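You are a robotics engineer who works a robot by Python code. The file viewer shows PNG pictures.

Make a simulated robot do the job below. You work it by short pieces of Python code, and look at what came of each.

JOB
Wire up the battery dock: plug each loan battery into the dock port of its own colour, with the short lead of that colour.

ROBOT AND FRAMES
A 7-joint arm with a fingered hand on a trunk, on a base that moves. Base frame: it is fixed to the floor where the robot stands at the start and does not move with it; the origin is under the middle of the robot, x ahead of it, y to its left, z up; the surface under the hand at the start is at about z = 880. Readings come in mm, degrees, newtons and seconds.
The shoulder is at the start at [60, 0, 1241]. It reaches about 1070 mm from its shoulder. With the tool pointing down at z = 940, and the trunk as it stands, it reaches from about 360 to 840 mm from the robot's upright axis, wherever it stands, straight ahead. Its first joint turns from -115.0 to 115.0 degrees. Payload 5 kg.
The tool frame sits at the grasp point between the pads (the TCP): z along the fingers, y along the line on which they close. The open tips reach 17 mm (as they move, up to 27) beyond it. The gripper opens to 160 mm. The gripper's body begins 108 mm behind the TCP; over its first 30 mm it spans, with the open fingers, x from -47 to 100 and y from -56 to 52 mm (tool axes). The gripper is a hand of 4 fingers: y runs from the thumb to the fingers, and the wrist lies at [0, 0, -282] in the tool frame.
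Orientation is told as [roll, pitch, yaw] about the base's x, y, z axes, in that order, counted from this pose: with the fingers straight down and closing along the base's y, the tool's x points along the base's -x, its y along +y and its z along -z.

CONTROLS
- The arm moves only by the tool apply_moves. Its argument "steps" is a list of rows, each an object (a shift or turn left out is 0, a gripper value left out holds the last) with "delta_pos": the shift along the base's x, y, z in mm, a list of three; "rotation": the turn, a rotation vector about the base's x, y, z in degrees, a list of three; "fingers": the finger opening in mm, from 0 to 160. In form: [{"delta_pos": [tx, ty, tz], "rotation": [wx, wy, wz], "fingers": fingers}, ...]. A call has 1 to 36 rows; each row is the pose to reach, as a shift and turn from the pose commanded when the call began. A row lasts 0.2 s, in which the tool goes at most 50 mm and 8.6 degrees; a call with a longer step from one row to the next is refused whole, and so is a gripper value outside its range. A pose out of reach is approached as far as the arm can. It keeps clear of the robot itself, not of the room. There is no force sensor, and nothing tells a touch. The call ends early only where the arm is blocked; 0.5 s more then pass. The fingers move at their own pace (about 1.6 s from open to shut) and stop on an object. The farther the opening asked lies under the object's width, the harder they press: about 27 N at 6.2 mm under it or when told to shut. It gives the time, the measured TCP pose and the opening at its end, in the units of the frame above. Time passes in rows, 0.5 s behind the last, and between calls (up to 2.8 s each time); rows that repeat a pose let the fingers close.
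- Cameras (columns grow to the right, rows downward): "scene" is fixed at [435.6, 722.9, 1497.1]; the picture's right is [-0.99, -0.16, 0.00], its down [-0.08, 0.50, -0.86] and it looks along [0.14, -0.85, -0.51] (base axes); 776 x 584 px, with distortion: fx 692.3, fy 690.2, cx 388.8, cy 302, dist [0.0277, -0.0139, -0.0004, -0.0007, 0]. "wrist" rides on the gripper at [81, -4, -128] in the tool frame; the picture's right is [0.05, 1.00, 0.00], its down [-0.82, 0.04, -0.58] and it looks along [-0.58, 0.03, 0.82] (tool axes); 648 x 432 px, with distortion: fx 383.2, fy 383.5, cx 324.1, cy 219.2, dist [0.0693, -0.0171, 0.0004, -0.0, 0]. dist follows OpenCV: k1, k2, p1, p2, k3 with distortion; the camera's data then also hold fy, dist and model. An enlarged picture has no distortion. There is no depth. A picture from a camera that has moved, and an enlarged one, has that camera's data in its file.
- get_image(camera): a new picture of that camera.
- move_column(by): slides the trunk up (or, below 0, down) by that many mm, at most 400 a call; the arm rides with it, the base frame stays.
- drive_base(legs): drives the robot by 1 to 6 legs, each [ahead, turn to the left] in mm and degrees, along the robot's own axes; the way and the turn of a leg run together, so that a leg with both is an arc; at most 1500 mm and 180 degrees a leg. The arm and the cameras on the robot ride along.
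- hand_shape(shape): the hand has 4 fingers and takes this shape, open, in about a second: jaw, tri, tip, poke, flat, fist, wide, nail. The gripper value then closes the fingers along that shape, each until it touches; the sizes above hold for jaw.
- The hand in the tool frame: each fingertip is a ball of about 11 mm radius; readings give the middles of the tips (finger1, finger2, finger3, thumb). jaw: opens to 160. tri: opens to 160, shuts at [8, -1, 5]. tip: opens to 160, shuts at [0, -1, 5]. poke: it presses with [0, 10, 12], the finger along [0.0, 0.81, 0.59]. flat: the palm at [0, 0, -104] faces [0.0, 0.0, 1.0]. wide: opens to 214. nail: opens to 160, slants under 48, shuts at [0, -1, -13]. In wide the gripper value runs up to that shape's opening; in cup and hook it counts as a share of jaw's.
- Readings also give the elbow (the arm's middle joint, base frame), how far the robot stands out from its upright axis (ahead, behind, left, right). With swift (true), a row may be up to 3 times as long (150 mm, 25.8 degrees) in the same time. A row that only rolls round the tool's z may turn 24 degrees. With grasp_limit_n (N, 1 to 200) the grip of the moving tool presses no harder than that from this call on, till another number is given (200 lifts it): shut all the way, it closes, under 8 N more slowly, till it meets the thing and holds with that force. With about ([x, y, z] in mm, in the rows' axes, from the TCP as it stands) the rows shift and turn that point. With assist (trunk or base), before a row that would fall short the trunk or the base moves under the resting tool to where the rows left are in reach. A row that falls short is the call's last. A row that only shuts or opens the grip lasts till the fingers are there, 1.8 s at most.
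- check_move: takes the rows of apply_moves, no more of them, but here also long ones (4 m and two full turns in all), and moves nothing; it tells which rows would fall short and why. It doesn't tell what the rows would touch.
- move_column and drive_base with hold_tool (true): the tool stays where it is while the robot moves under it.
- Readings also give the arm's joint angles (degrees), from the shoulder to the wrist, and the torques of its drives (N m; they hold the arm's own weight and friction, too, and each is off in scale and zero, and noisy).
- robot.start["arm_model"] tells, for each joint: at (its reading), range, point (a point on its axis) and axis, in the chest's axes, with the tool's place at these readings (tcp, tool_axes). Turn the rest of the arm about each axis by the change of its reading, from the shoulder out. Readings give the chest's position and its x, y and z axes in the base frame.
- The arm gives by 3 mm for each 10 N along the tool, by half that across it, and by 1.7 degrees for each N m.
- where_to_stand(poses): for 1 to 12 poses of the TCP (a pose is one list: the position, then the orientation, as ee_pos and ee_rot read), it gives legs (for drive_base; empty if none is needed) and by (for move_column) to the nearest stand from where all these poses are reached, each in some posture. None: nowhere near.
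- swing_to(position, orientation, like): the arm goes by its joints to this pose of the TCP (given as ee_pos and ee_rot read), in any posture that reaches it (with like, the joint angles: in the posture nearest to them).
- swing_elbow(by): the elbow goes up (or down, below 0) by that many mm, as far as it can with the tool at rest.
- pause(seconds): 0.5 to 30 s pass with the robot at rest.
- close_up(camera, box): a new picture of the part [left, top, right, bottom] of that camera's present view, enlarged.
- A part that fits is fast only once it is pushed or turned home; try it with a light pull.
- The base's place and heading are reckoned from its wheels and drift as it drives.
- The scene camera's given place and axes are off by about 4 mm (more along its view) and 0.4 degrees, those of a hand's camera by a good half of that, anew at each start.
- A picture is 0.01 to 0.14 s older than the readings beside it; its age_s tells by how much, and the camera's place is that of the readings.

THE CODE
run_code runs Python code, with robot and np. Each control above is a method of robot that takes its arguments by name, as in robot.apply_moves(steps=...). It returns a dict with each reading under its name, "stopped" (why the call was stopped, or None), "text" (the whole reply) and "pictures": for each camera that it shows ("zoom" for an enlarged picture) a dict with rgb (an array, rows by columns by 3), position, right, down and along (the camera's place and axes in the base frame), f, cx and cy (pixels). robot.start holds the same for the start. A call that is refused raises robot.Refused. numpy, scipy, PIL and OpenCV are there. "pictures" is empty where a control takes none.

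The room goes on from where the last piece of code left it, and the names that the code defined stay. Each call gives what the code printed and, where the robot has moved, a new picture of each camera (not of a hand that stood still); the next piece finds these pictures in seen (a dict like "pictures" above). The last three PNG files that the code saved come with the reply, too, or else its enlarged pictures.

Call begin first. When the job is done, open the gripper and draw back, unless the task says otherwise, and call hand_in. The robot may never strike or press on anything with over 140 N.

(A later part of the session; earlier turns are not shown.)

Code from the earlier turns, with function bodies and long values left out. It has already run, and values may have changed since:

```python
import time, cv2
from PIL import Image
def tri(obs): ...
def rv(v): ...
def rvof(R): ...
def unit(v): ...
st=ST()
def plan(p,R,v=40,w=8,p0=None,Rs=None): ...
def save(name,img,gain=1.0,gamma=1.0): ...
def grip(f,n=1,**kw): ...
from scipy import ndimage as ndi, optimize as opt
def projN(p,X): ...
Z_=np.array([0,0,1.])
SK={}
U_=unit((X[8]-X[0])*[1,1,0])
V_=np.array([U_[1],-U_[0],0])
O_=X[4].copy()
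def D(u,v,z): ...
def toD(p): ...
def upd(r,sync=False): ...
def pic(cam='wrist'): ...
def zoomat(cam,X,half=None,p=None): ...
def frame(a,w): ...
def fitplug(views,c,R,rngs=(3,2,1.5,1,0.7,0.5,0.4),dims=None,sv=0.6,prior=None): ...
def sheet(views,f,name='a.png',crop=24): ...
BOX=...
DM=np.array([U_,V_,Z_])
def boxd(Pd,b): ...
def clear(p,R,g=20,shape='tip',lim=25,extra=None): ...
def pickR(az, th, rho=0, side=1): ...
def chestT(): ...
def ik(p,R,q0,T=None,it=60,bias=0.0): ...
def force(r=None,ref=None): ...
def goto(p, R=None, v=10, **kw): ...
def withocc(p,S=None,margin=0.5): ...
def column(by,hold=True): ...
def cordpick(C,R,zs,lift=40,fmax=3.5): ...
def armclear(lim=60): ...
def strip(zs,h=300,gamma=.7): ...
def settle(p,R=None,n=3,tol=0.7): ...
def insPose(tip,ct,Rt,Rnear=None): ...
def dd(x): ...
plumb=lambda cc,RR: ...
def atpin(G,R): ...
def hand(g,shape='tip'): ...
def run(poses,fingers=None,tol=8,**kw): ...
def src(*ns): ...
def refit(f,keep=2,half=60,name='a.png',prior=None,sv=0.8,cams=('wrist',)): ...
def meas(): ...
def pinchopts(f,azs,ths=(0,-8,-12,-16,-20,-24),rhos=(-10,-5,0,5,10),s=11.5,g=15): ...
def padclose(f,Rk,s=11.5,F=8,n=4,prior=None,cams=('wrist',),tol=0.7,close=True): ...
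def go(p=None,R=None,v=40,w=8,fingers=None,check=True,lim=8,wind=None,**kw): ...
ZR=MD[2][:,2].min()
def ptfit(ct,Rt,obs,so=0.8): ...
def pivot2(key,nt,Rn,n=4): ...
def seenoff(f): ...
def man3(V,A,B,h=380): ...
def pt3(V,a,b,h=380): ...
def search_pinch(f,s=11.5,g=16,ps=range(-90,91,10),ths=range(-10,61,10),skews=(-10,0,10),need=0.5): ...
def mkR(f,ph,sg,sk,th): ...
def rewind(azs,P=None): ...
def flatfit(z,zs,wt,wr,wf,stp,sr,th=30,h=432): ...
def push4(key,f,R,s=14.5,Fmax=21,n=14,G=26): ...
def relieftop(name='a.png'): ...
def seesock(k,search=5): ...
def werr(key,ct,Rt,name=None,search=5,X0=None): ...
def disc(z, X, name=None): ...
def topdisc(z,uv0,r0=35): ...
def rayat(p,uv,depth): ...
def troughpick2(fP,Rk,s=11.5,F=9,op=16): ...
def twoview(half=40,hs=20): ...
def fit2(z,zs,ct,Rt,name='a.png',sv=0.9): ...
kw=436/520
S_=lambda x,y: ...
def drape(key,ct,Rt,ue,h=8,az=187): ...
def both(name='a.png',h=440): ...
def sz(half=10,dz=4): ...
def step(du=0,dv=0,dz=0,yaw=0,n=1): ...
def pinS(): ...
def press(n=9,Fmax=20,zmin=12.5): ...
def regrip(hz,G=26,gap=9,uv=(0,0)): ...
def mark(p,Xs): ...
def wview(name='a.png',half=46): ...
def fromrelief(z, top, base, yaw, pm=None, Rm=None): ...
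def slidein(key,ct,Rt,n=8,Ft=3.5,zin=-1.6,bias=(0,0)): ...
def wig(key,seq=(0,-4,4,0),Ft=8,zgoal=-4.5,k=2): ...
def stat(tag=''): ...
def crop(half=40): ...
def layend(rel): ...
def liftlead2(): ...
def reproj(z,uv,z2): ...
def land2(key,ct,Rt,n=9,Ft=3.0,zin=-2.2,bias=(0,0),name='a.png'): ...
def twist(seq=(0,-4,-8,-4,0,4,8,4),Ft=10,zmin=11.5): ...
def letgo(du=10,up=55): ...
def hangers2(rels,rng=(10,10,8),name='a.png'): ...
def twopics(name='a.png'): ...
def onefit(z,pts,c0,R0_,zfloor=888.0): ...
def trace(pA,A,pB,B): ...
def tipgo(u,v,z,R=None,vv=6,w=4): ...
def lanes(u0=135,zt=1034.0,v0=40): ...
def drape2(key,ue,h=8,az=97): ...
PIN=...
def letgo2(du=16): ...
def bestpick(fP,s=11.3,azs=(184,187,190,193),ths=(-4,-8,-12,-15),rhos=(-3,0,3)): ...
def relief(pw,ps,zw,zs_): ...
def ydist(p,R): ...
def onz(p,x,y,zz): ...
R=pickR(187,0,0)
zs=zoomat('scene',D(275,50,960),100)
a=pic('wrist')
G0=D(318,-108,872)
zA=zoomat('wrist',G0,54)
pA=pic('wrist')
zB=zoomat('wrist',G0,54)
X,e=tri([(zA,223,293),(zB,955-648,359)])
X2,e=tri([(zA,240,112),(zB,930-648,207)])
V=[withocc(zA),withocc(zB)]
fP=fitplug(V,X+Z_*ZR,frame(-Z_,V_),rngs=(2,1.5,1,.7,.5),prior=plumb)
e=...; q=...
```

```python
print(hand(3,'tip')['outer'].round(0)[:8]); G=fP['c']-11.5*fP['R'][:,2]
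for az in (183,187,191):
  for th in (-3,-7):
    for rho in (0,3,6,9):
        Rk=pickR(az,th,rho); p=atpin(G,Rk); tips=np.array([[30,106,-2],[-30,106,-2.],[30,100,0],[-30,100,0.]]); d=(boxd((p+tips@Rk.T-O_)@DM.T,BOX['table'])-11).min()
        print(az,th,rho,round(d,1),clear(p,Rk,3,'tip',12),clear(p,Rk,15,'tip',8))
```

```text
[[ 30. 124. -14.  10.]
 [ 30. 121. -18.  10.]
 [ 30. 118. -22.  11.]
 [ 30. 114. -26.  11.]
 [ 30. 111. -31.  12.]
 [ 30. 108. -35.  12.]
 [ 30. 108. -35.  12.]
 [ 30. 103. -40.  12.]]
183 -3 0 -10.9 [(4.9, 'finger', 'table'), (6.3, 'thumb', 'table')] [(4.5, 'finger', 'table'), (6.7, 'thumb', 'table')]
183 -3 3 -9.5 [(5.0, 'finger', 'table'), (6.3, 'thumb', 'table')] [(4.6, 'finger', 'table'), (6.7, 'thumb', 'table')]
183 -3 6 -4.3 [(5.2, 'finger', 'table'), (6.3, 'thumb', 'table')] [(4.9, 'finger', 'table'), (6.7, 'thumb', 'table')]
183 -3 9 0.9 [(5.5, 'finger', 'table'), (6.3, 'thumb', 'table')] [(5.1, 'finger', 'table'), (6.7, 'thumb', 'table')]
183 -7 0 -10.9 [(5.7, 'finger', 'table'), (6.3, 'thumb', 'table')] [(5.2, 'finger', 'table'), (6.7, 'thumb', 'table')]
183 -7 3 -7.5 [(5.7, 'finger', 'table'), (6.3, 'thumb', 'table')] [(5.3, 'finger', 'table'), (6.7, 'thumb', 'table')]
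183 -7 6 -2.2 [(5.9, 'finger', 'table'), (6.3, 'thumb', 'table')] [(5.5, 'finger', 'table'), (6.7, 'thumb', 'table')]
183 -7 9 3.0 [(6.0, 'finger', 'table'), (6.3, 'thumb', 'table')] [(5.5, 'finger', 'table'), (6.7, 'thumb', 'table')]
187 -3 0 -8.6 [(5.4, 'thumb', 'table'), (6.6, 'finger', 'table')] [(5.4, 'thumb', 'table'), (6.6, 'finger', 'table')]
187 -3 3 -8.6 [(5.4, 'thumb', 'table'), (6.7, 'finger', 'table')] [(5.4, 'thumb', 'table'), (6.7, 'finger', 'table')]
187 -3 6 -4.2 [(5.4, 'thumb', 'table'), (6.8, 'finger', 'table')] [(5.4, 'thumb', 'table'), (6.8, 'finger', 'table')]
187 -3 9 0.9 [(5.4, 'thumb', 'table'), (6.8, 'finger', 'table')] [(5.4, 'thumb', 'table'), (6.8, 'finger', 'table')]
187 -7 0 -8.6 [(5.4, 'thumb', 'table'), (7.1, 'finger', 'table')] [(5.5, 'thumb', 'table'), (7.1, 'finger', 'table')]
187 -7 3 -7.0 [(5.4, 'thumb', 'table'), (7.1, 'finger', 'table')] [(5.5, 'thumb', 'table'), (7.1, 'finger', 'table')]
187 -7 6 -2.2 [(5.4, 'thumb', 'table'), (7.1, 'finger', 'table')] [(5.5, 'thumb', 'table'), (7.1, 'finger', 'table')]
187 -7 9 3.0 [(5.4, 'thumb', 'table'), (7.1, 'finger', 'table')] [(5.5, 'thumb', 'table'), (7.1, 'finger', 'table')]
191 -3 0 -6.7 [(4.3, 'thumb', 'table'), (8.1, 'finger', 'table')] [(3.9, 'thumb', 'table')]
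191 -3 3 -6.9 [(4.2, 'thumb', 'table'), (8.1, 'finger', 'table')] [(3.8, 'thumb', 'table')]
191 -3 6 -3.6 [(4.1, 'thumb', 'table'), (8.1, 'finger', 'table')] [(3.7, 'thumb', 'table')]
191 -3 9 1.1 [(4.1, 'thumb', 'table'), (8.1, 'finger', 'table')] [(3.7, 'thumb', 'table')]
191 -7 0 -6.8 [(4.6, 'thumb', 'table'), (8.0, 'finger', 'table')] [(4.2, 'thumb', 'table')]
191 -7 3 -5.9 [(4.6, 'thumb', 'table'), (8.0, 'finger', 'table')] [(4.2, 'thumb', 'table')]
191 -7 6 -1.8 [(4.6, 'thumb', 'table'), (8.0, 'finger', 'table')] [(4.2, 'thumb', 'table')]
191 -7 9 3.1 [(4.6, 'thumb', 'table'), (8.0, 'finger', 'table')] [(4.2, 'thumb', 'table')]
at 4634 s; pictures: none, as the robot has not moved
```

```python
for az,th,rho in ((187,-7,10),(189,-10,9),(187,-4,11)):
    Rk=pickR(az,th,rho); p=atpin(G,Rk); q=st.last['joint angles']
    for pp in (p-V_*42+Z_*110,p-V_*42+Z_*10,p):
        q,e=ik(pp,Rk,q); print(az,th,rho,np.round(q),round(e,4))
    tips=np.array([[30,106,-2],[-30,106,-2.],[30,100,0],[-30,100,0.]]); print((boxd((p+tips@Rk.T-O_)@DM.T,BOX['table'])-11).min(),clear(p,Rk,15,'tip',12))
print(st.last.get('chest'))
```

```text
187 -7 10 [ -7.  32.  25. 129. -36.  14. -39.] 0.0
187 -7 10 [-23.  45.   8. 126. -39.  -2. -27.] 0.0
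187 -7 10 [-16.  49.  13. 119. -43.   4. -30.] 0.0001
4.669601577197909 [(5.5, 'thumb', 'table'), (7.1, 'finger', 'table')]
189 -10 9 [-13.  30.  20. 131. -40.  10. -33.] 0.0003
189 -10 9 [-32.  45.  -1. 128. -40.  -8. -21.] 0.0003
189 -10 9 [-24.  48.   5. 121. -46.  -2. -23.] 0.0002
4.4612710700737335 [(4.9, 'thumb', 'table'), (7.7, 'finger', 'table')]
187 -4 11 [ -1.  34.  31. 128. -34.  19. -46.] 0.0001
187 -4 11 [-14.  47.  16. 124. -38.   4. -35.] 0.0007
187 -4 11 [ -9.  51.  19. 117. -41.  10. -39.] 0.0
4.865397682164598 [(5.4, 'thumb', 'table'), (7.0, 'finger', 'table')]
None
at 4634 s; pictures: none, as the robot has not moved
```

```python
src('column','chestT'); cp,cR=chestT(); print(toD(cp))
Rk=pickR(187,-6,10); p=atpin(G,Rk)
for dz in (-100,-160):
    T=(cp+Z_*dz,cR); q=st.last['joint angles']; print(dz)
    for pp,R_ in [(D(330,-115,985),st.R),(p-V_*42+Z_*110,Rk),(p-V_*42+Z_*10,Rk),(p,Rk),(D(300,-80,1060),pickR(187,0,0)),(D(240,-40,1120),pickR(230,0,0)),(D(160,-60,1050),pickR(277,0,0)),(D(132,-50,950),pickR(277,-6,7)),(D(132,0,940),pickR(277,-6,7))]:
        q,e=ik(pp,R_,q,T=T); print('  ',toD(pp).round(),np.round(q),round(e,4))
```

```text
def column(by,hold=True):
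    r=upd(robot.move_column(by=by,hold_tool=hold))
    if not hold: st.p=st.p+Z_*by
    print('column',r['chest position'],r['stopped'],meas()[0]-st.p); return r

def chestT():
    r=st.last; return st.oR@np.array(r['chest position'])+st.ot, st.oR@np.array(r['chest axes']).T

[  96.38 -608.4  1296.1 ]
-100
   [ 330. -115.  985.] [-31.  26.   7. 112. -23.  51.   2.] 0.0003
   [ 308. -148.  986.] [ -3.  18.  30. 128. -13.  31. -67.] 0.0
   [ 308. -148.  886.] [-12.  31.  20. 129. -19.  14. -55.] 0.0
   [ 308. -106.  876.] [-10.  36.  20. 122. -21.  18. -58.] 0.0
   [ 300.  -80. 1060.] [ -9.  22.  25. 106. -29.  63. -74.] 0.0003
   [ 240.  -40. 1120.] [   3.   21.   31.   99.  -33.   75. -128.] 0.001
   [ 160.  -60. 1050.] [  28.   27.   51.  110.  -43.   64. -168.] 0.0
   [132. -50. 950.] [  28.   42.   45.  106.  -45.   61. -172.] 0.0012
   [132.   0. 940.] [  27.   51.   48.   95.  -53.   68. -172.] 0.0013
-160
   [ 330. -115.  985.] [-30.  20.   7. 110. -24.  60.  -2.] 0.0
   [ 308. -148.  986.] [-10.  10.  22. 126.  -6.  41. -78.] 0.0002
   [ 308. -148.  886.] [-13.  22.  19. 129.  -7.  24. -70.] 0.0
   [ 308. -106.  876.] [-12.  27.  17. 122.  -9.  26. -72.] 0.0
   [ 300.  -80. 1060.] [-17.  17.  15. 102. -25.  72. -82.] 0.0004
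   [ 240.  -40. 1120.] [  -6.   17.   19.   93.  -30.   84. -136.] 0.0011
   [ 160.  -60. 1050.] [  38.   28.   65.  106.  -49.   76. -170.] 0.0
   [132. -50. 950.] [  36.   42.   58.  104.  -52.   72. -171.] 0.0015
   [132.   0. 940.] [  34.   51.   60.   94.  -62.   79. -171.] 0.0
at 4634 s; pictures: none, as the robot has not moved
```

```python
go(D(315,-150,990),pickR(187,-6,6),v=12); column(-100); st.p,st.R=meas()
Rk=pickR(187,-6,10); s=11.3; G=fP['c']-s*fP['R'][:,2]; p=atpin(G,Rk)
go(p-V_*42+Z_*110,Rk,v=12,fingers=15); go(p-V_*42+Z_*10,Rk,v=12); grip(15,1); print(st.last['joint angles'])
st.keep=V; f=refit(fP,prior=plumb,name=None)
G=f['c']+f['offs'][0]-s*f['R'][:,2]
goto(atpin(G,Rk)-V_*14,Rk,v=6,check=False); f=refit(f,prior=plumb,name='a.png'); armclear(20); print(st.last['joint angles'])
```

```text
column [-163.1, -0.6, 1198.8] None [-0.08 -1.33 -0.  ]
[-9.1, 32.5, 23.5, 128.5, -30.6, 15.2, -44.8]
refit c [ 307.6  -106.12  859.88] as seen now [ 307.99 -106.23  859.77] a [-0. -0. -1.] w [-0.09  1.   -0.  ] score 0.66
refit c [ 307.25 -105.31  858.78] as seen now [ 306.81 -104.32  859.46] a [ 0.   -0.01 -1.  ] w [-0.06  1.   -0.01] score 0.65
clear [(18.6, 'thumb', 'table')] elbow [ 113.3  -293.27 1488.4 ]
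[-7.4, 35.9, 23.8, 124.0, -31.5, 17.4, -47.5]
at 4643 s; pictures: scene, wrist, a.png
```

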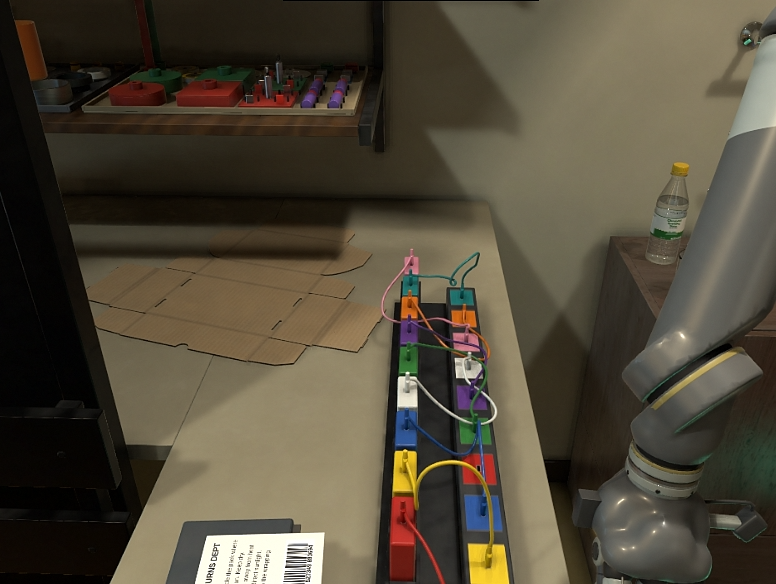

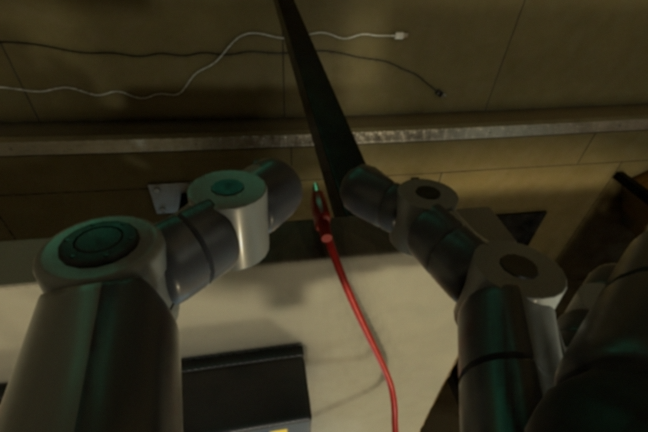

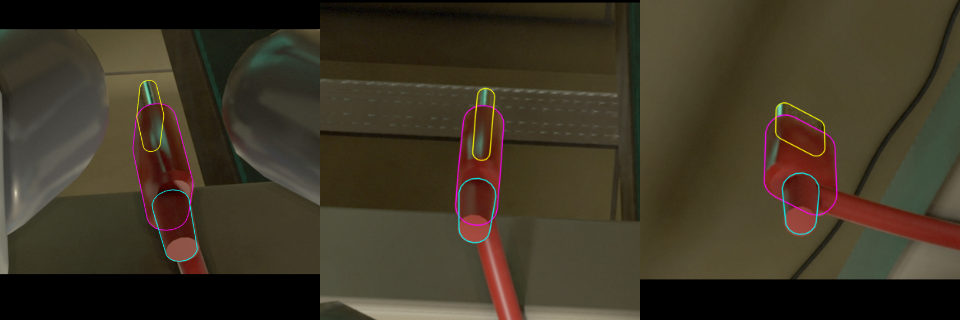

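```python
print(ZR)
f['offs'][0]=f['offs'][0]*0.7
ct,Rt=padclose(f,Rk,s=s,F=10,prior=plumb); z=zoomat('wrist',G,60); st.keep=None; st.ref=st.last; armclear(15)
run(plan(st.p-V_*1+Z_*14,st.R,v=4)); z2=zoomat('wrist',meas()[0]+st.R@[0,-1,6.5],60); print(st.last['finger_gap'],ct,Rt[:,2])
save('b.png',strip([st.zpre,z,z2],400),gamma=.6)
```

```text
-25.7
  pinch error (tool) [-14.16   1.06   3.74]
refit c [ 307.47 -105.97  859.45] as seen now [ 307.57 -106.04  859.48] a [-0. -0. -1.] w [-0.07  1.   -0.  ] score 0.67
  pinch error (tool) [ 0.82  0.83 -3.08]
refit c [ 307.49 -105.69  859.1 ] as seen now [ 307.62 -105.48  859.11] a [ 0.   -0.01 -1.  ] w [-0.08  1.   -0.01] score 0.60
  pinch error (tool) [-0.7  -0.62  0.05]
refit c [ 307.46 -105.42  858.55] as seen now [ 307.78 -105.04  858.86] a [ 0.   -0.01 -1.  ] w [-0.06  1.   -0.01] score 0.65
  pinch error (tool) [ 0.51 -0.84 -0.11]
gap 0.0 [[29.7, 117.2, -8.3], [-0.3, 6.9, 5.5], [-30.0, 114.8, -5.7], [0.2, -12.1, 4.0]]
clear [(4.2, 'thumb', 'table'), (5.9, 'finger', 'table')] elbow [ 110.81 -283.7  1483.2 ]
0.0 [ 1.78 -2.12 15.96] [ 0.11 -0.16  0.98]
at 4649 s; pictures: scene, wrist, b.png
```

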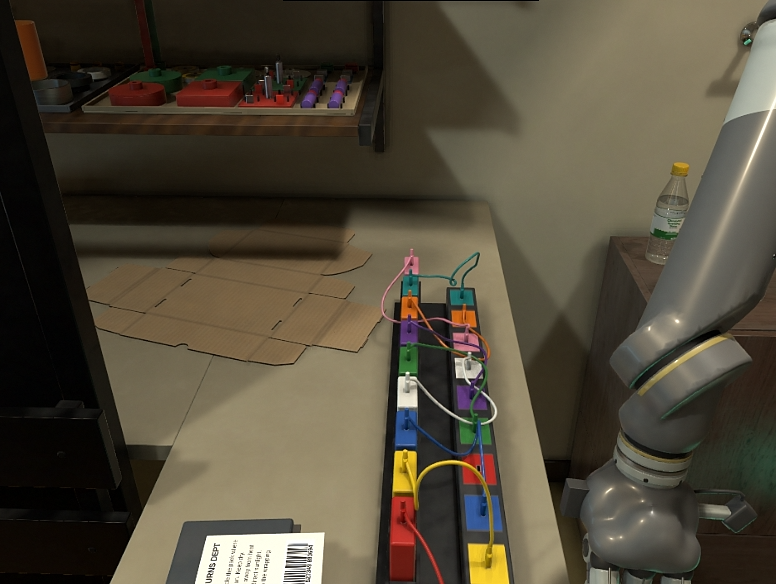

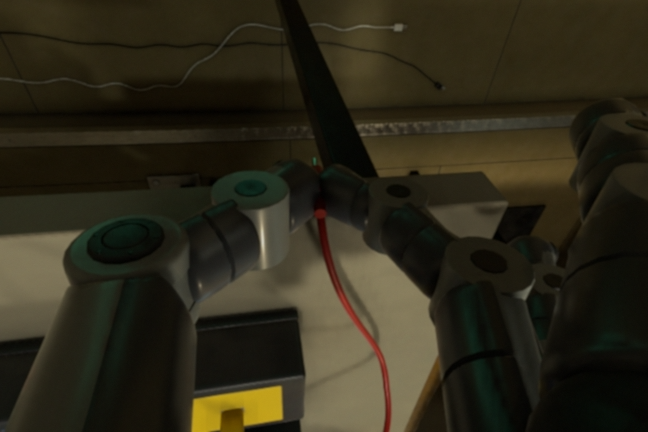

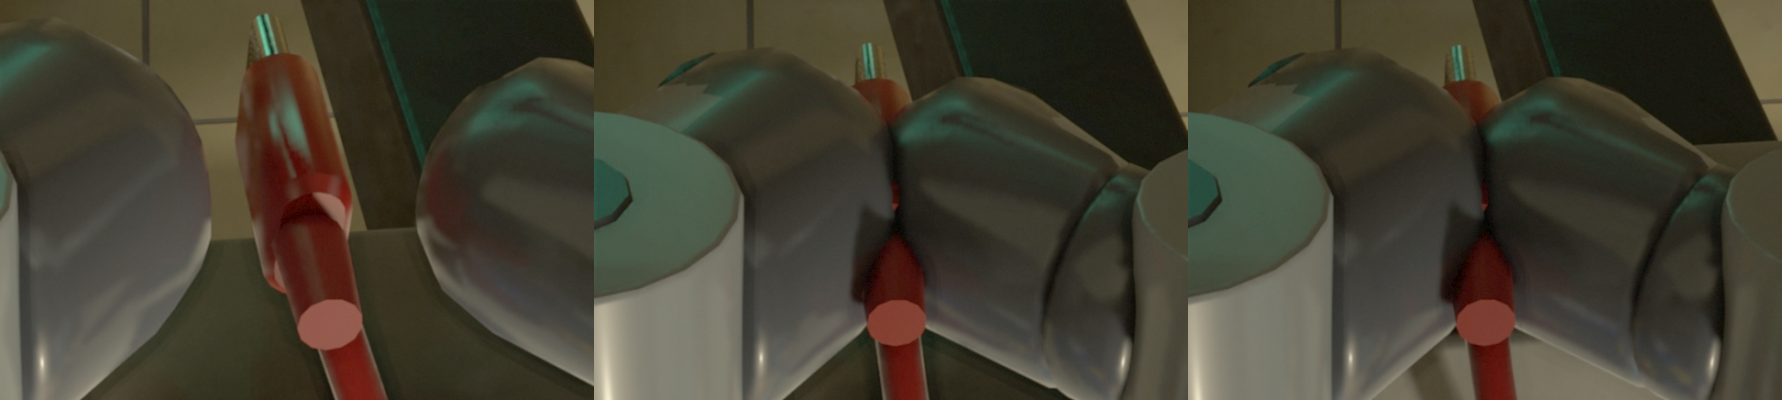

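```python
run(plan(st.p+V_*0.5-Z_*14,st.R,v=4)); grip(8,2); grip(16,1); upd(robot.pause(seconds=1.5)); pP=meas()[0]
z1=zoomat('wrist',G,54); run(plan(st.p-V_*30+Z_*5,st.R,v=6)); upd(robot.pause(seconds=1)); z2=zoomat('wrist',G,54)
go(D(318,-130,945),pickR(130,-4,6),v=10,lim=4); upd(robot.pause(seconds=1)); z3=zoomat('wrist',G,54); armclear(30)
save('b.png',strip([z1,z2,z3],436),gamma=.55)
```

```text
clear [] elbow [ 178.8  -372.91 1531.3 ]
at 4659 s; pictures: scene, wrist, b.png
```

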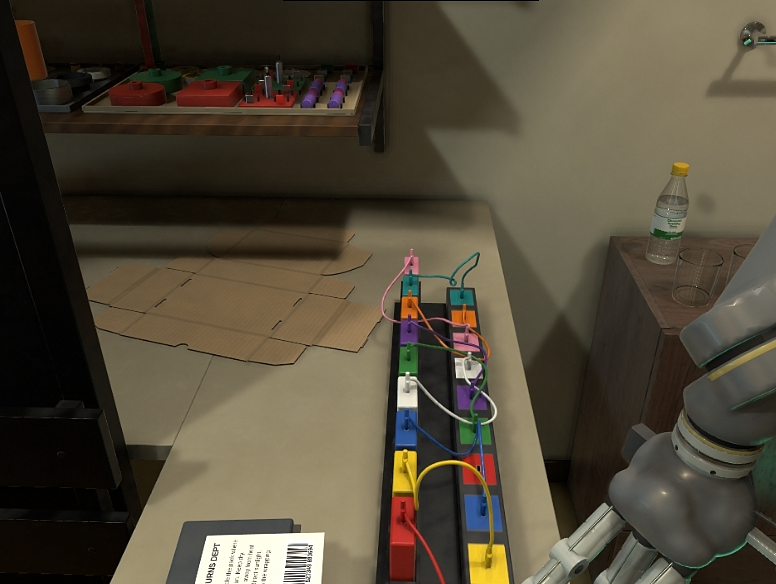

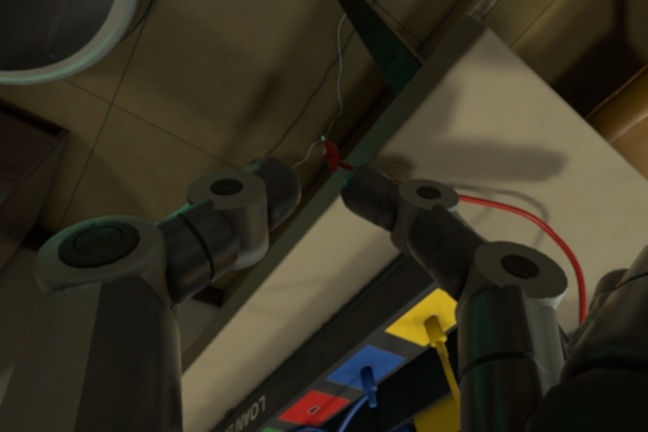

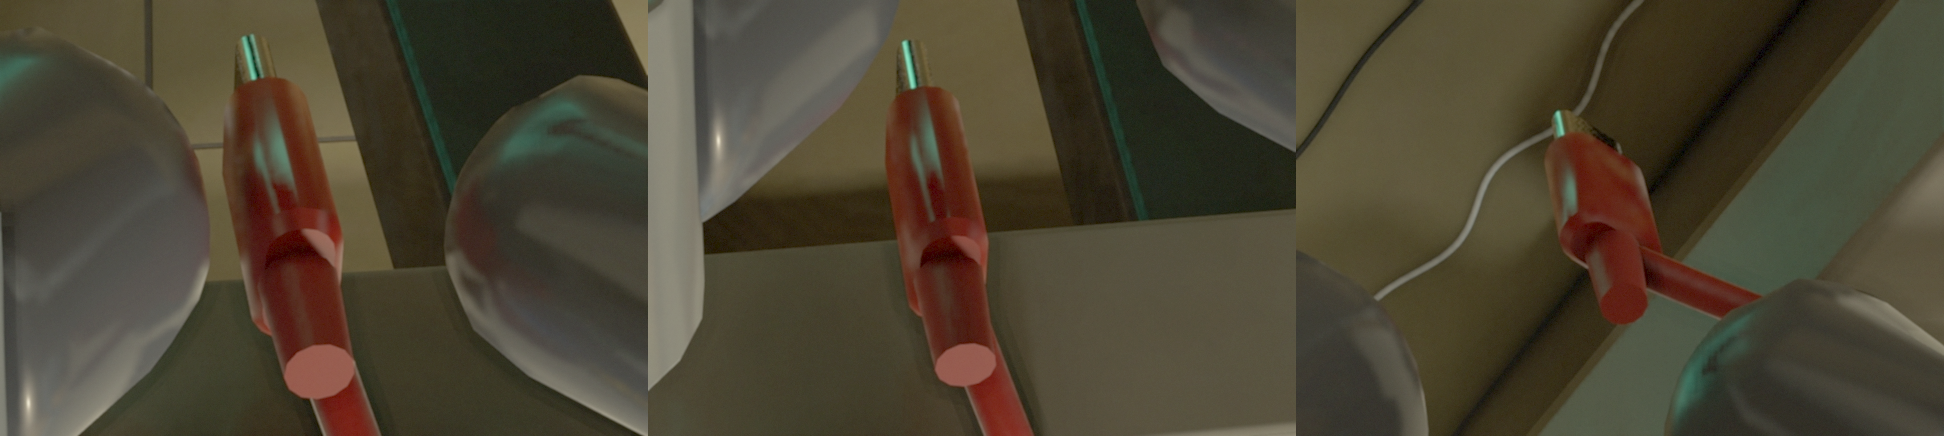

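```python
T_=[(z1,320,371),(z2,317,365),(z3,328,303)]; B_=[(z1,252,36),(z2,262,42),(z3,265,112)]
for idx in ((0,1),(0,2),(1,2),(0,1,2)):
    X,e=tri([T_[i] for i in idx]); X2,e2=tri([B_[i] for i in idx]); print(idx,'top',toD(X),e,'tip',toD(X2),e2,'len',np.linalg.norm(X-X2).round(1))
print('pinch point was',toD(pP+Rk@PIN))
# one view, known length, plumb plug
for z_,t,b in ((z1,T_[0],B_[0]),(z2,T_[1],B_[1]),(z3,T_[2],B_[2])):
    def fn(x): return np.r_[projN(z_,x+Z_*25.7)[0]-t[1:],projN(z_,x-Z_*7.1-V_*4.0)[0]-b[1:]]
    s_=opt.least_squares(fn,G); print(toD(s_.x),s_.fun.round(1))
```

```text
(0, 1) top [ 305.86 -103.6   883.95] [0.1, 0.1] tip [ 305.88 -107.58  850.53] [0.09, 0.09] len 33.7
(0, 2) top [ 305.97 -105.81  885.41] [0.84, 0.84] tip [ 306.18 -108.86  851.1 ] [0.87, 0.87] len 34.4
(1, 2) top [ 305.89 -105.95  885.3 ] [0.73, 0.73] tip [ 306.11 -109.07  851.28] [0.83, 0.83] len 34.2
(0, 1, 2) top [ 305.79 -105.68  885.46] [0.64, 0.44, 1.04] tip [ 306.   -108.74  851.3 ] [0.61, 0.54, 1.13] len 34.3
pinch point was [ 308.1  -105.21  871.7 ]
[ 305.63 -105.03  859.94] [-0.  0.  0. -0.]
[ 305.46 -105.5   859.98] [ 0.1 -0.  -0.1  0. ]
[ 307.16 -106.81  860.51] [ 3.4 -1.3 -3.8  1.4]
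at 4659 s; pictures: none, as the robot has not moved
```

```python
im=(255*(z1['rgb']/255.)**.55).astype(np.uint8).copy(); cB=D(305.63,-105.03,859.94)
Rz1=Rk
def dot(X,col,r=4): cv2.circle(im,tuple(np.round(projN(z1,X)[0]).astype(int)),r,col,-1)
for s_ in (0,4,8,12,16.5): dot(cB+Z_*s_,(0,255,0),3)
dot(pP+Rz1@PIN,(255,0,255)); dot(pP+Rz1@[0,7,5.9],(255,255,0)); dot(pP+Rz1@[0,-9,4.2],(0,255,255))
Image.fromarray(im).save('a.png'); print(Rz1.T@(cB-pP), toD(z1['position']), toD(pP+Rk@np.array([81,-4,-128])))
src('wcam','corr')
```

```text
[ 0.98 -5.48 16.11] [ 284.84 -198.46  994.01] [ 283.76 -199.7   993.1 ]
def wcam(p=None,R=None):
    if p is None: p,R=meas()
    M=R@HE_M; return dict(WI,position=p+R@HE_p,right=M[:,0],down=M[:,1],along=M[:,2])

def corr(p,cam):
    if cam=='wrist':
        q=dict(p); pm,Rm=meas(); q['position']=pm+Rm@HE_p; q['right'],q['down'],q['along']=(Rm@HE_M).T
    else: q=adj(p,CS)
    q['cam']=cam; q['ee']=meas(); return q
at 4659 s; pictures: a.png
```

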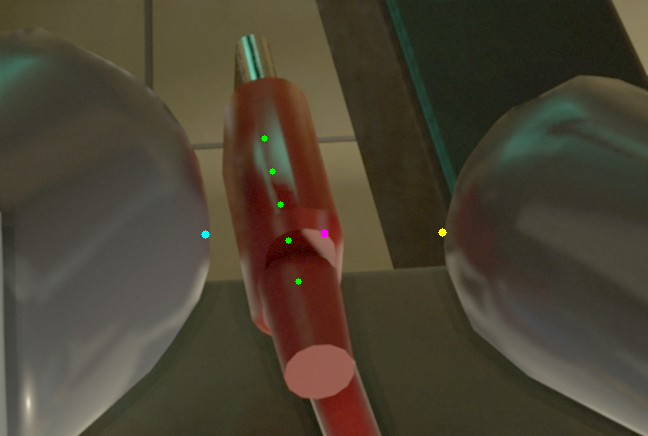

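```python
V=[withocc(z2),withocc(z3)]; V[0]['sv']=0.5; V[1]['sv']=1.2; st.keep=V
f=fitplug(V,D(305.7,-104.4,858.9),frame(-Z_,V_),rngs=(1.5,1,.7,.5),prior=plumb); st.V=V; print(toD(f['c']),f['offs'])
G=D(305.7,-104.6,858.9+10.2); p=atpin(G,Rk); print(clear(p,Rk,15,'tip',12))
go(p-V_*35+Z_*40,Rk,v=10,lim=4); goto(p-V_*30+Z_*3,Rk,v=6,check=False); goto(p-V_*12,Rk,v=4,check=False); settle(p,Rk,n=3,tol=0.6); upd(robot.pause(seconds=0.7))
z4=zoomat('wrist',G,54); pm,Rm=meas(); print(toD(pm+Rm@PIN))
im=(255*(z4['rgb']/255.)**.55).astype(np.uint8).copy()
for X_,col in ((PIN,(255,0,255)),([0,7,5.9],(255,255,0)),([0,-9,4.2],(0,255,255))): cv2.circle(im,tuple(np.round(projN(z4,pm+Rm@np.array(X_))[0]).astype(int)),3,col,-1)
Image.fromarray(im).save('a.png'); armclear(15)
```

```text
[ 305.55 -106.01  860.35] [[ 0.11 -0.16  0.15]
 [-0.69  0.91 -0.84]]
[(4.2, 'thumb', 'table'), (5.9, 'finger', 'table')]
[ 306.4  -104.2   868.08]
clear [(3.8, 'thumb', 'table'), (5.6, 'finger', 'table')] elbow [ 112.93 -285.35 1485.4 ]
at 4666 s; pictures: scene, wrist, a.png
```

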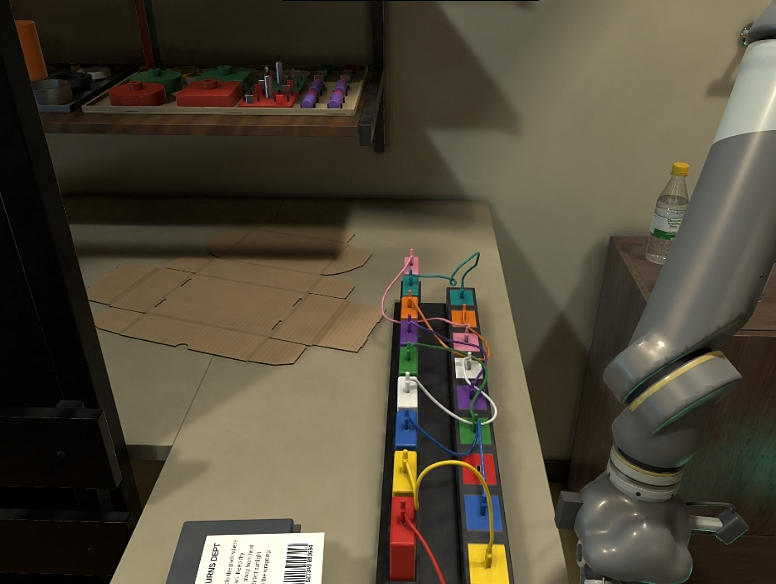

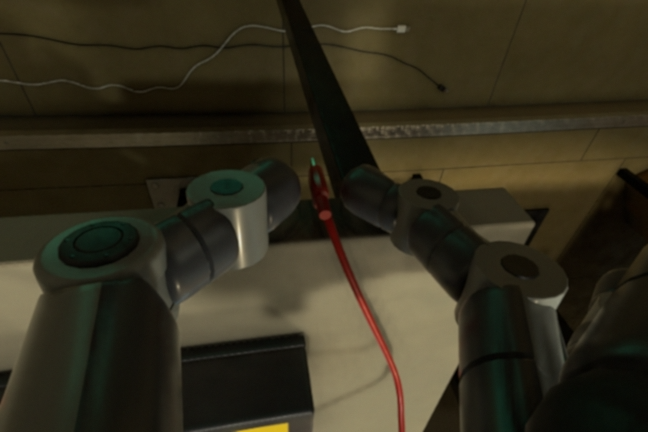

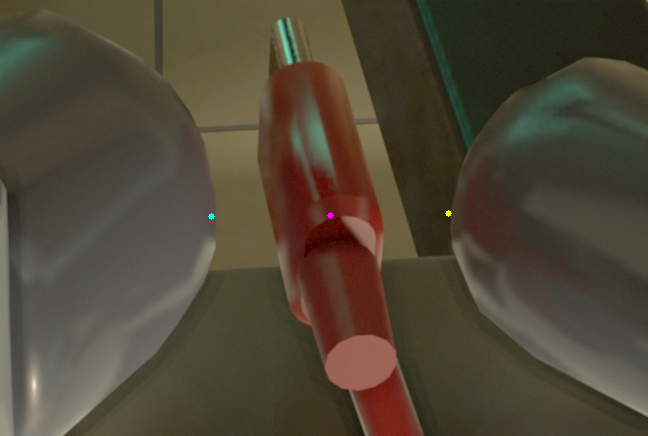

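```python
run([(st.p+Z_*0.9-V_*0.6-U_*0.4,st.R)]*2); pm,Rm=meas(); print(toD(pm+Rm@PIN))
r=grip(0,2,grasp_limit_n=6); print('gap',r['finger_gap'],r['fingertips']); za=zoomat('wrist',G,54)
r=grip(0,2,grasp_limit_n=10); print('gap',r['finger_gap'],r['fingertips']); zb=zoomat('wrist',G,54)
save('b.png',strip([za,zb],436),gamma=.55)
```

```text
[ 304.33 -105.08  870.24]
gap 2.8 [[30.7, 116.0, -8.1], [0.5, 10.7, 5.8], [-29.7, 114.2, -7.2], [-0.3, -14.1, 3.9]]
gap 1.1 [[30.0, 100.9, 2.0], [0.5, 10.7, 5.8], [-29.8, 96.7, 3.4], [-0.2, -12.9, 4.2]]
at 4669 s; pictures: scene, wrist, b.png
```

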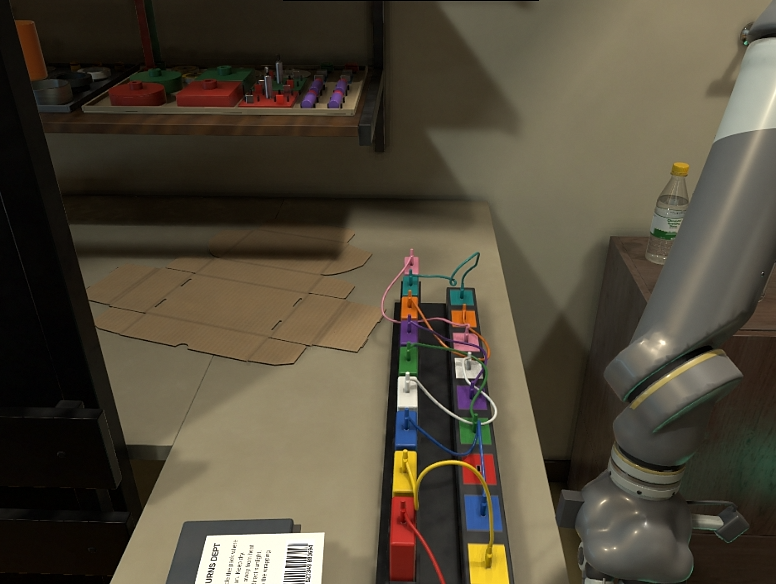

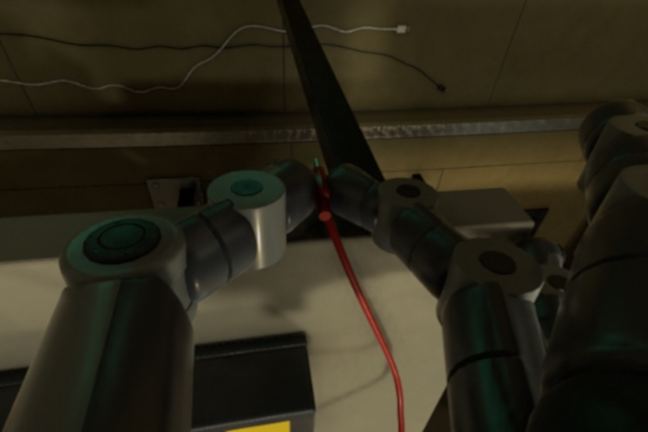

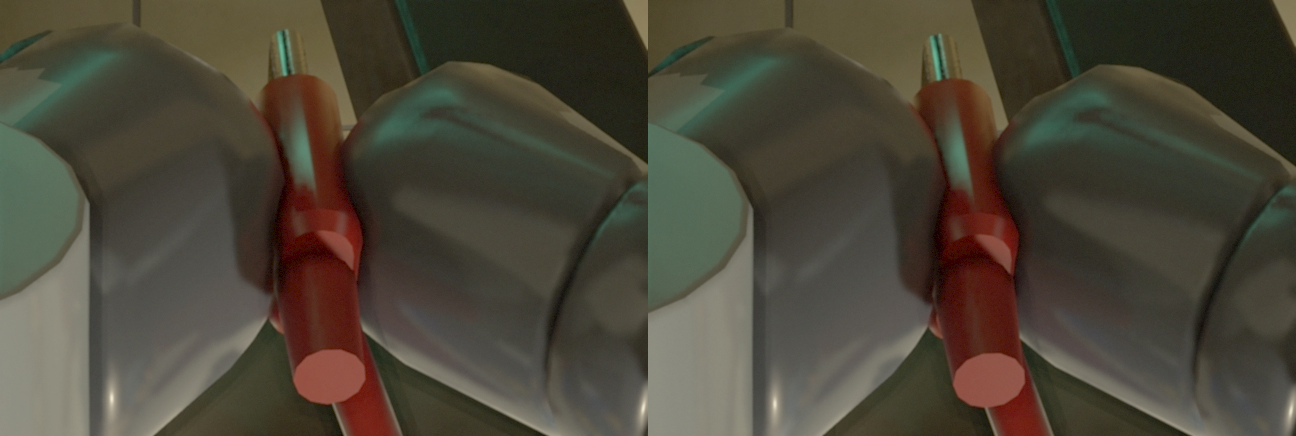

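```python
pm,Rm=meas(); T4=np.array(st.last['fingertips']); print([toD(pm+Rm@t).round(1) for t in T4],(boxd((pm+T4@Rm.T-O_)@DM.T,BOX['table'])-11).round(1))
run(plan(st.p+Z_*30,st.R,v=5)); run(plan(st.p+Z_*45+V_*15,st.R,v=8)); print(st.last['finger_gap'],st.last['fingertips'])
z=zoomat('wrist',meas()[0]+st.R@[0,-1,6.5],50); save('b.png',z['rgb'],gamma=.55)
```

```text
[array([ 405.1, -135.1,  887. ]), array([ 316.2, -105.4,  871.3]), array([400.1, -75.5, 891.2]), array([ 292.7, -104.9,  869. ])] [35.9  5.9 -1.   5.4]
1.0 [[29.8, 99.4, 3.1], [0.5, 10.7, 5.8], [-29.7, 95.7, 5.2], [-0.2, -12.9, 4.2]]
at 4672 s; pictures: scene, wrist, b.png
```

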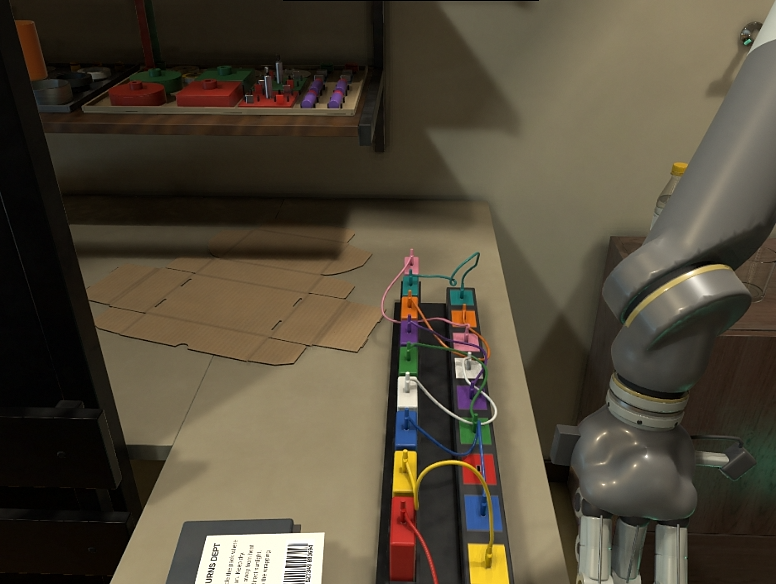

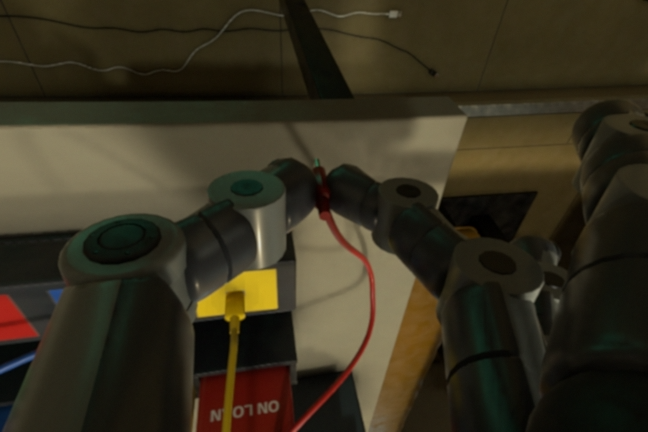

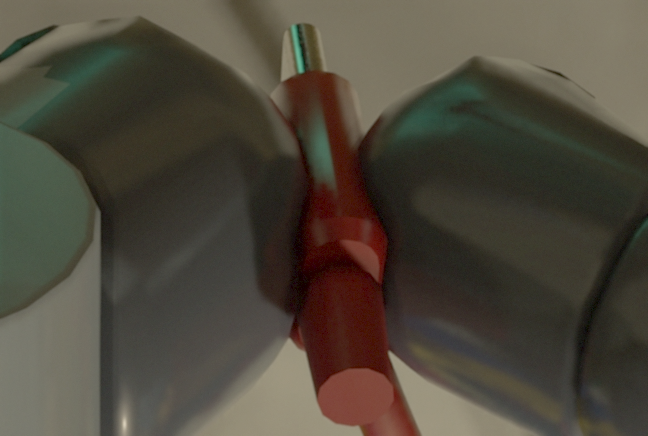

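```python
go(D(320,-70,1060),pickR(187,0,4),v=10); column(100); st.p,st.R=meas()
go(D(310,-10,1150),pickR(205,0,0),v=10,w=4); go(D(270,35,1205),pickR(235,0,0),v=8,w=4); upd(robot.pause(seconds=1)); print(st.last['joint angles'],st.last['finger_gap'])
zs=zoomat('scene',D(260,50,1080),170); save('c.png',zs['rgb'],gamma=.6)
```

```text
column [-162.3, -1.5, 1297.6] None [ 0.19  1.44 -1.16]
[1.4, 35.6, 36.2, 82.0, -45.3, 82.4, -129.6] 1.0
at 4684 s; pictures: scene, wrist, c.png
```

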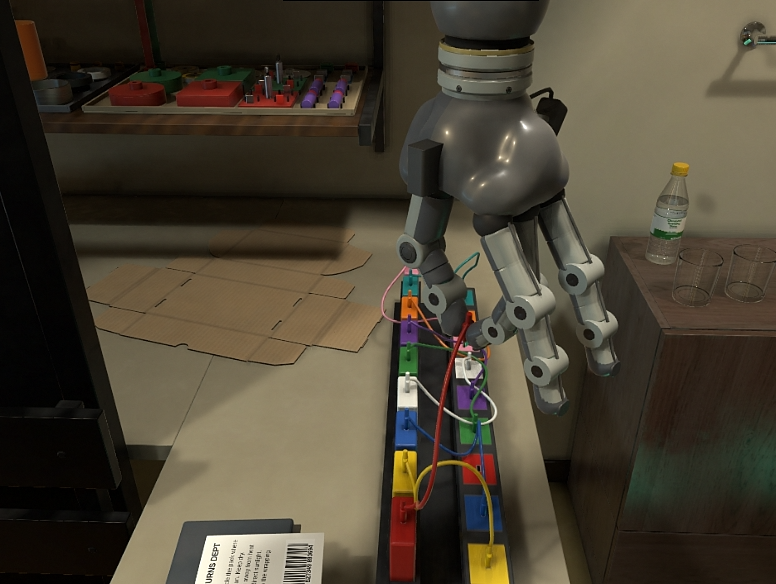

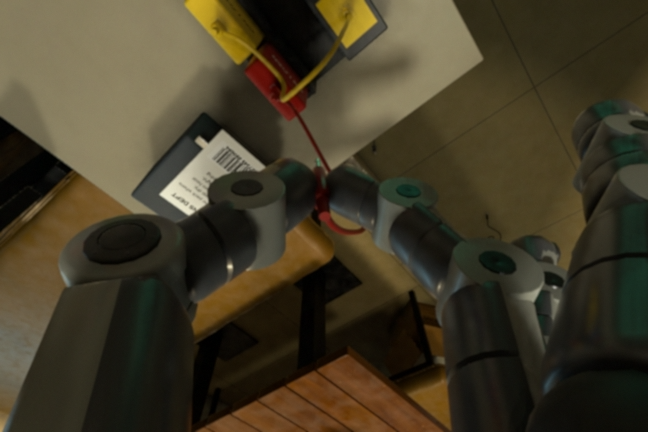

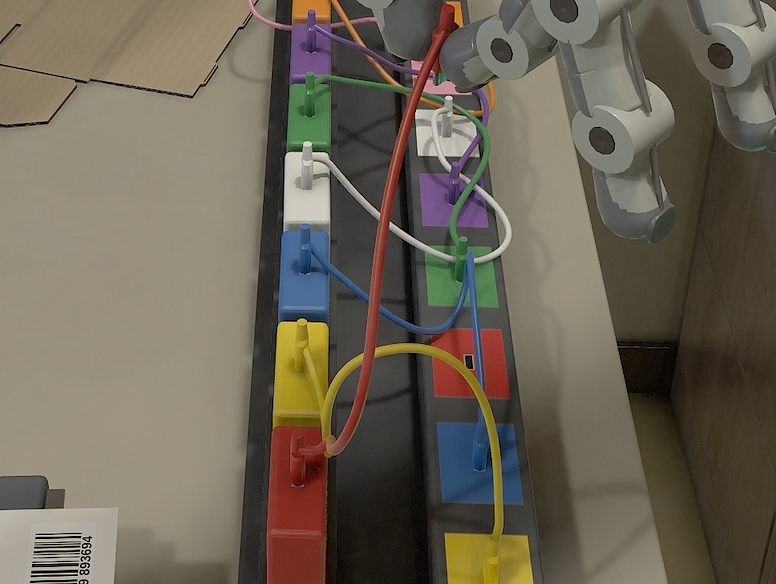

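```python
pm,Rm=meas(); z=zoomat('wrist',pm+Rm@np.array([0,-1,6.5]),50); zs=zoomat('scene',pm+Rm@np.array([1,-1,8]),33); save('a.png',strip([z,zs],520),gamma=.55)
```

```text
at 4684 s; pictures: a.png
```

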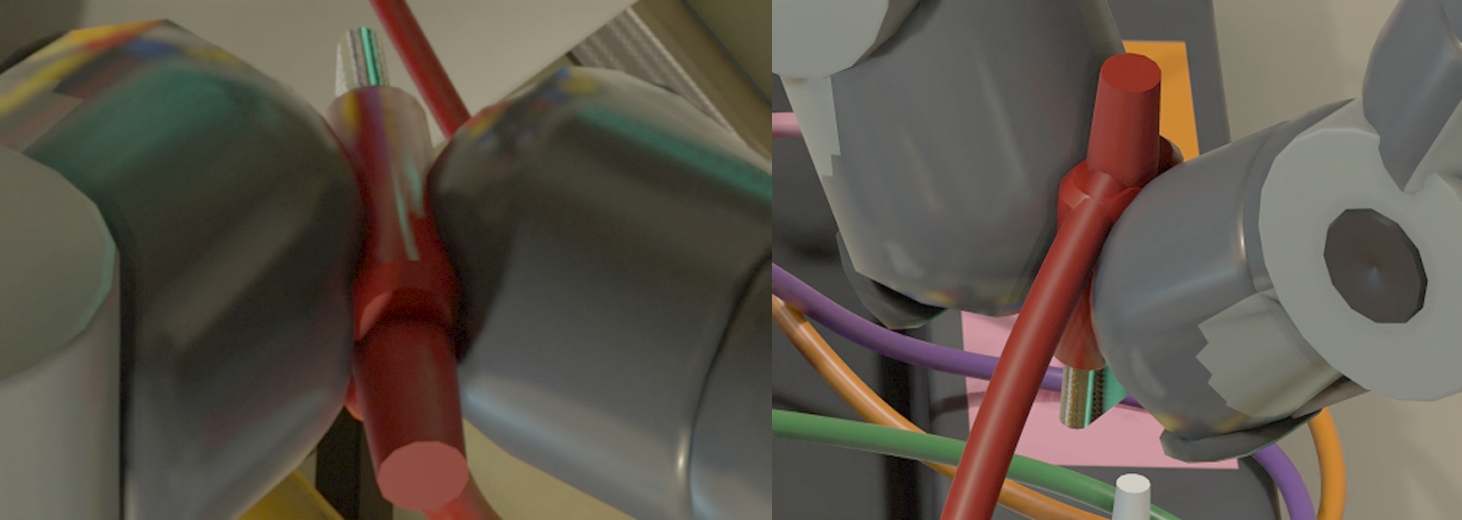

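```python
obs=[(z,np.array([0,0,ZR]),np.array([422,476])*kw),(z,np.array([3.9,0,7.1]),np.array([361,30])*kw),(zs,np.array([0,0,ZR]),S_(1130,74)),(zs,np.array([-3.9,0,7.1]),S_(1075,427))]
ct,Rt=ptfit(np.array([1,-2,15.5]),frame(unit([0.1,-0.1,1]),[1,0,0]),obs)
ct2,Rt2=fit2(z,zs,ct,Rt)
key='Pred'
for c_,R_ in ((ct,Rt),):
    pI,RI=insPose(SK[key]+Z_*5,c_,R_,pickR(277,0,0)); print(toD(pI),dd(RI[:,1]),dd(RI[:,2]),clear(pI-Z_*10,RI,7,'tip',25))
```

```text
in hand [ 1.2  -1.86 14.95] theta 7.2 skew -6.1 w [ 0.99 -0.01 -0.13] res [-0.09 -0.01  0.1   0.02  0.06  0.11 -0.06 -0.12] [-0.03  0.19 -0.03]
in hand [ 1.18 -2.07 15.  ] theta 6.6 skew -6.4 w [ 0.99  0.02 -0.11] score 0.67 [ 0.16  0.09 -0.01] pads [ -0.03  -0.55 -10.07]
[131.34  -0.28 948.49] [ 0.01 -0.99  0.11] [ 0.13 -0.1  -0.99] [(-2.6, 'thumb', 'bats'), (-0.3, 'thumb', 'dock'), (2.5, 'finger', 'dock'), (7.7, 'thumb', 'plBblue')]
at 4684 s; pictures: a.png
```

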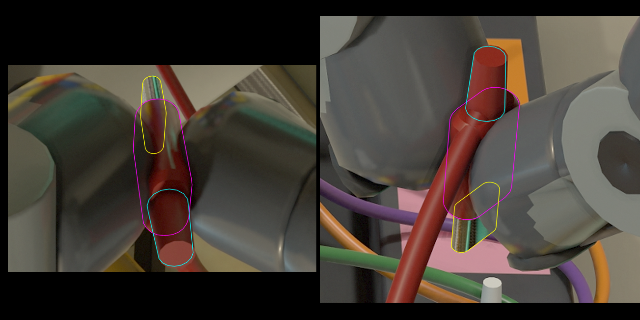

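```python
ct=(ct+ct2)/2; Rt=frame(unit(Rt[:,2]+Rt2[:,2]),[1,0.01,0])
pI,RI0=insPose(SK[key]+Z_*5,ct,Rt,pickR(277,0,0))
for d in (-4,-3,3):
    R_=rv(U_*d)@RI0; p=SK[key]-Z_*4-R_@(ct+7.2*Rt[:,2]); print(d,dd(R_[:,2]),clear(p,R_,3,'tip',12))
go(D(210,50,1190),pickR(250,0,0),v=8,w=4); go(D(160,30,1150),pickR(262,0,0),v=8,w=4); a=zoomat('scene',D(220,40,1060),170); go(D(135,-30,1090),pickR(268,-4,0),v=8,w=4); upd(robot.pause(seconds=1)); print(st.last['joint angles'],st.last['finger_gap'])
b=zoomat('scene',D(200,30,1030),170); save('c.png',strip([a,b],584),gamma=.6)
```

```text
-4 [ 0.12 -0.04 -0.99] [(1.8, 'thumb', 'dock'), (2.5, 'finger', 'dock'), (4.8, 'thumb', 'bats')]
-3 [ 0.12 -0.06 -0.99] [(1.6, 'thumb', 'dock'), (2.7, 'finger', 'dock'), (3.3, 'thumb', 'bats')]
3 [ 0.12 -0.16 -0.98] [(-5.2, 'thumb', 'bats'), (0.2, 'thumb', 'dock'), (4.0, 'finger', 'dock'), (5.1, 'thumb', 'plBblue')]
[26.2, 33.7, 43.2, 108.8, -40.3, 55.0, -161.6] 1.0
at 4692 s; pictures: scene, wrist, c.png
```

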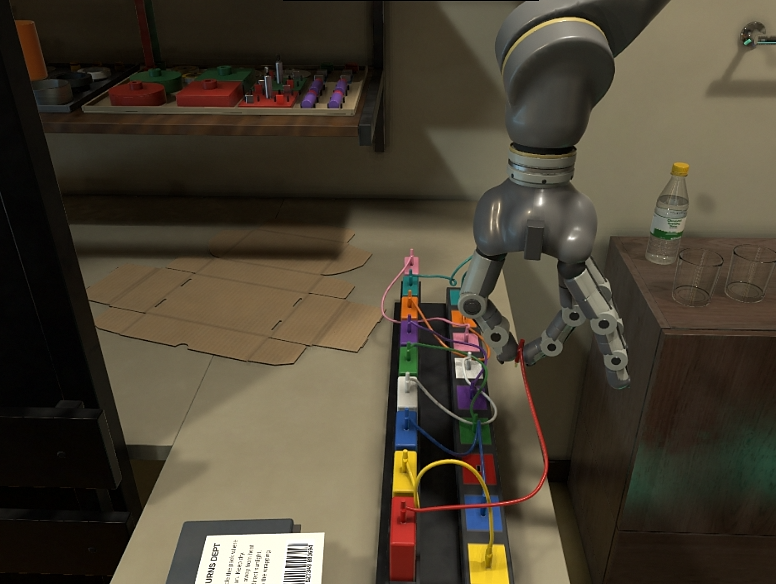

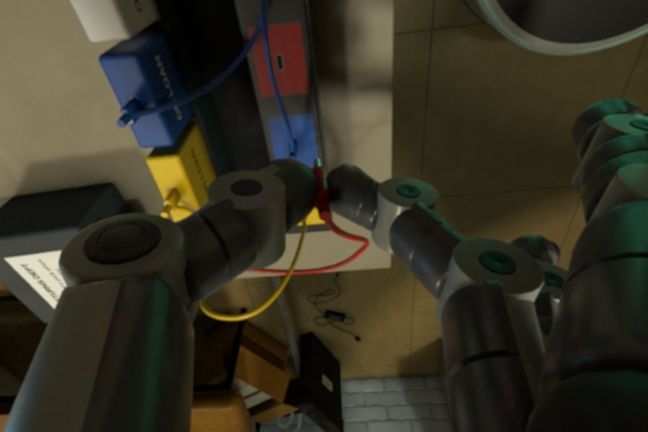

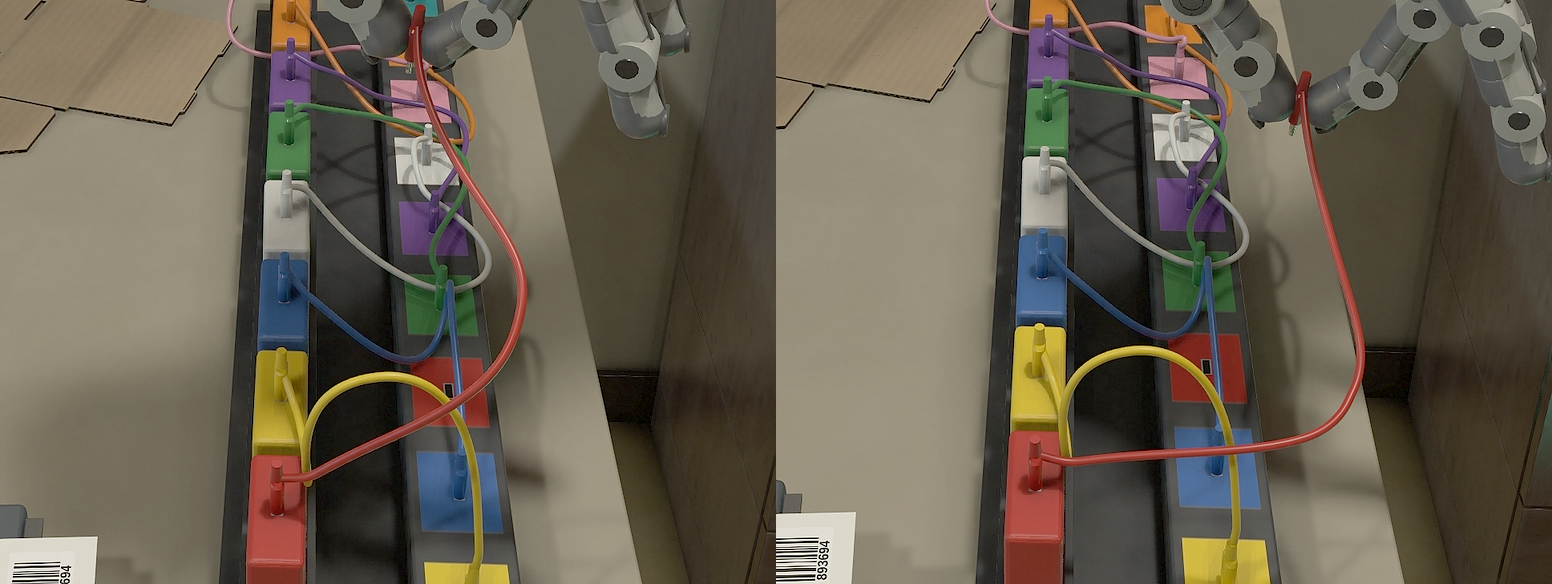

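```python
RI=rv(U_*-3.5)@RI0; st.ref=st.last
go(D(133,-62,1020),rv(Z_*-4)@RI,v=8,w=3); print(st.last['joint angles'])
tipgo(133,-62,930,RI,vv=7,w=2); upd(robot.pause(seconds=0.7)); print(st.last['joint angles'],st.last['finger_gap'],rvof(meas()[1]@RI.T)); armclear(30)
b=zoomat('scene',D(180,10,980),130); save('c.png',b['rgb'],gamma=.6)
```

```text
[27.4, 40.3, 41.9, 113.2, -42.1, 47.1, -163.8]
[23.9, 47.9, 36.9, 112.1, -46.9, 40.6, -162.0] 1.0 [ 0.05 -0.39 -0.1 ]
clear [(25.3, 'thumb', 'dock')] elbow [ -41.01 -266.96 1532.  ]
at 4697 s; pictures: scene, wrist, c.png
```

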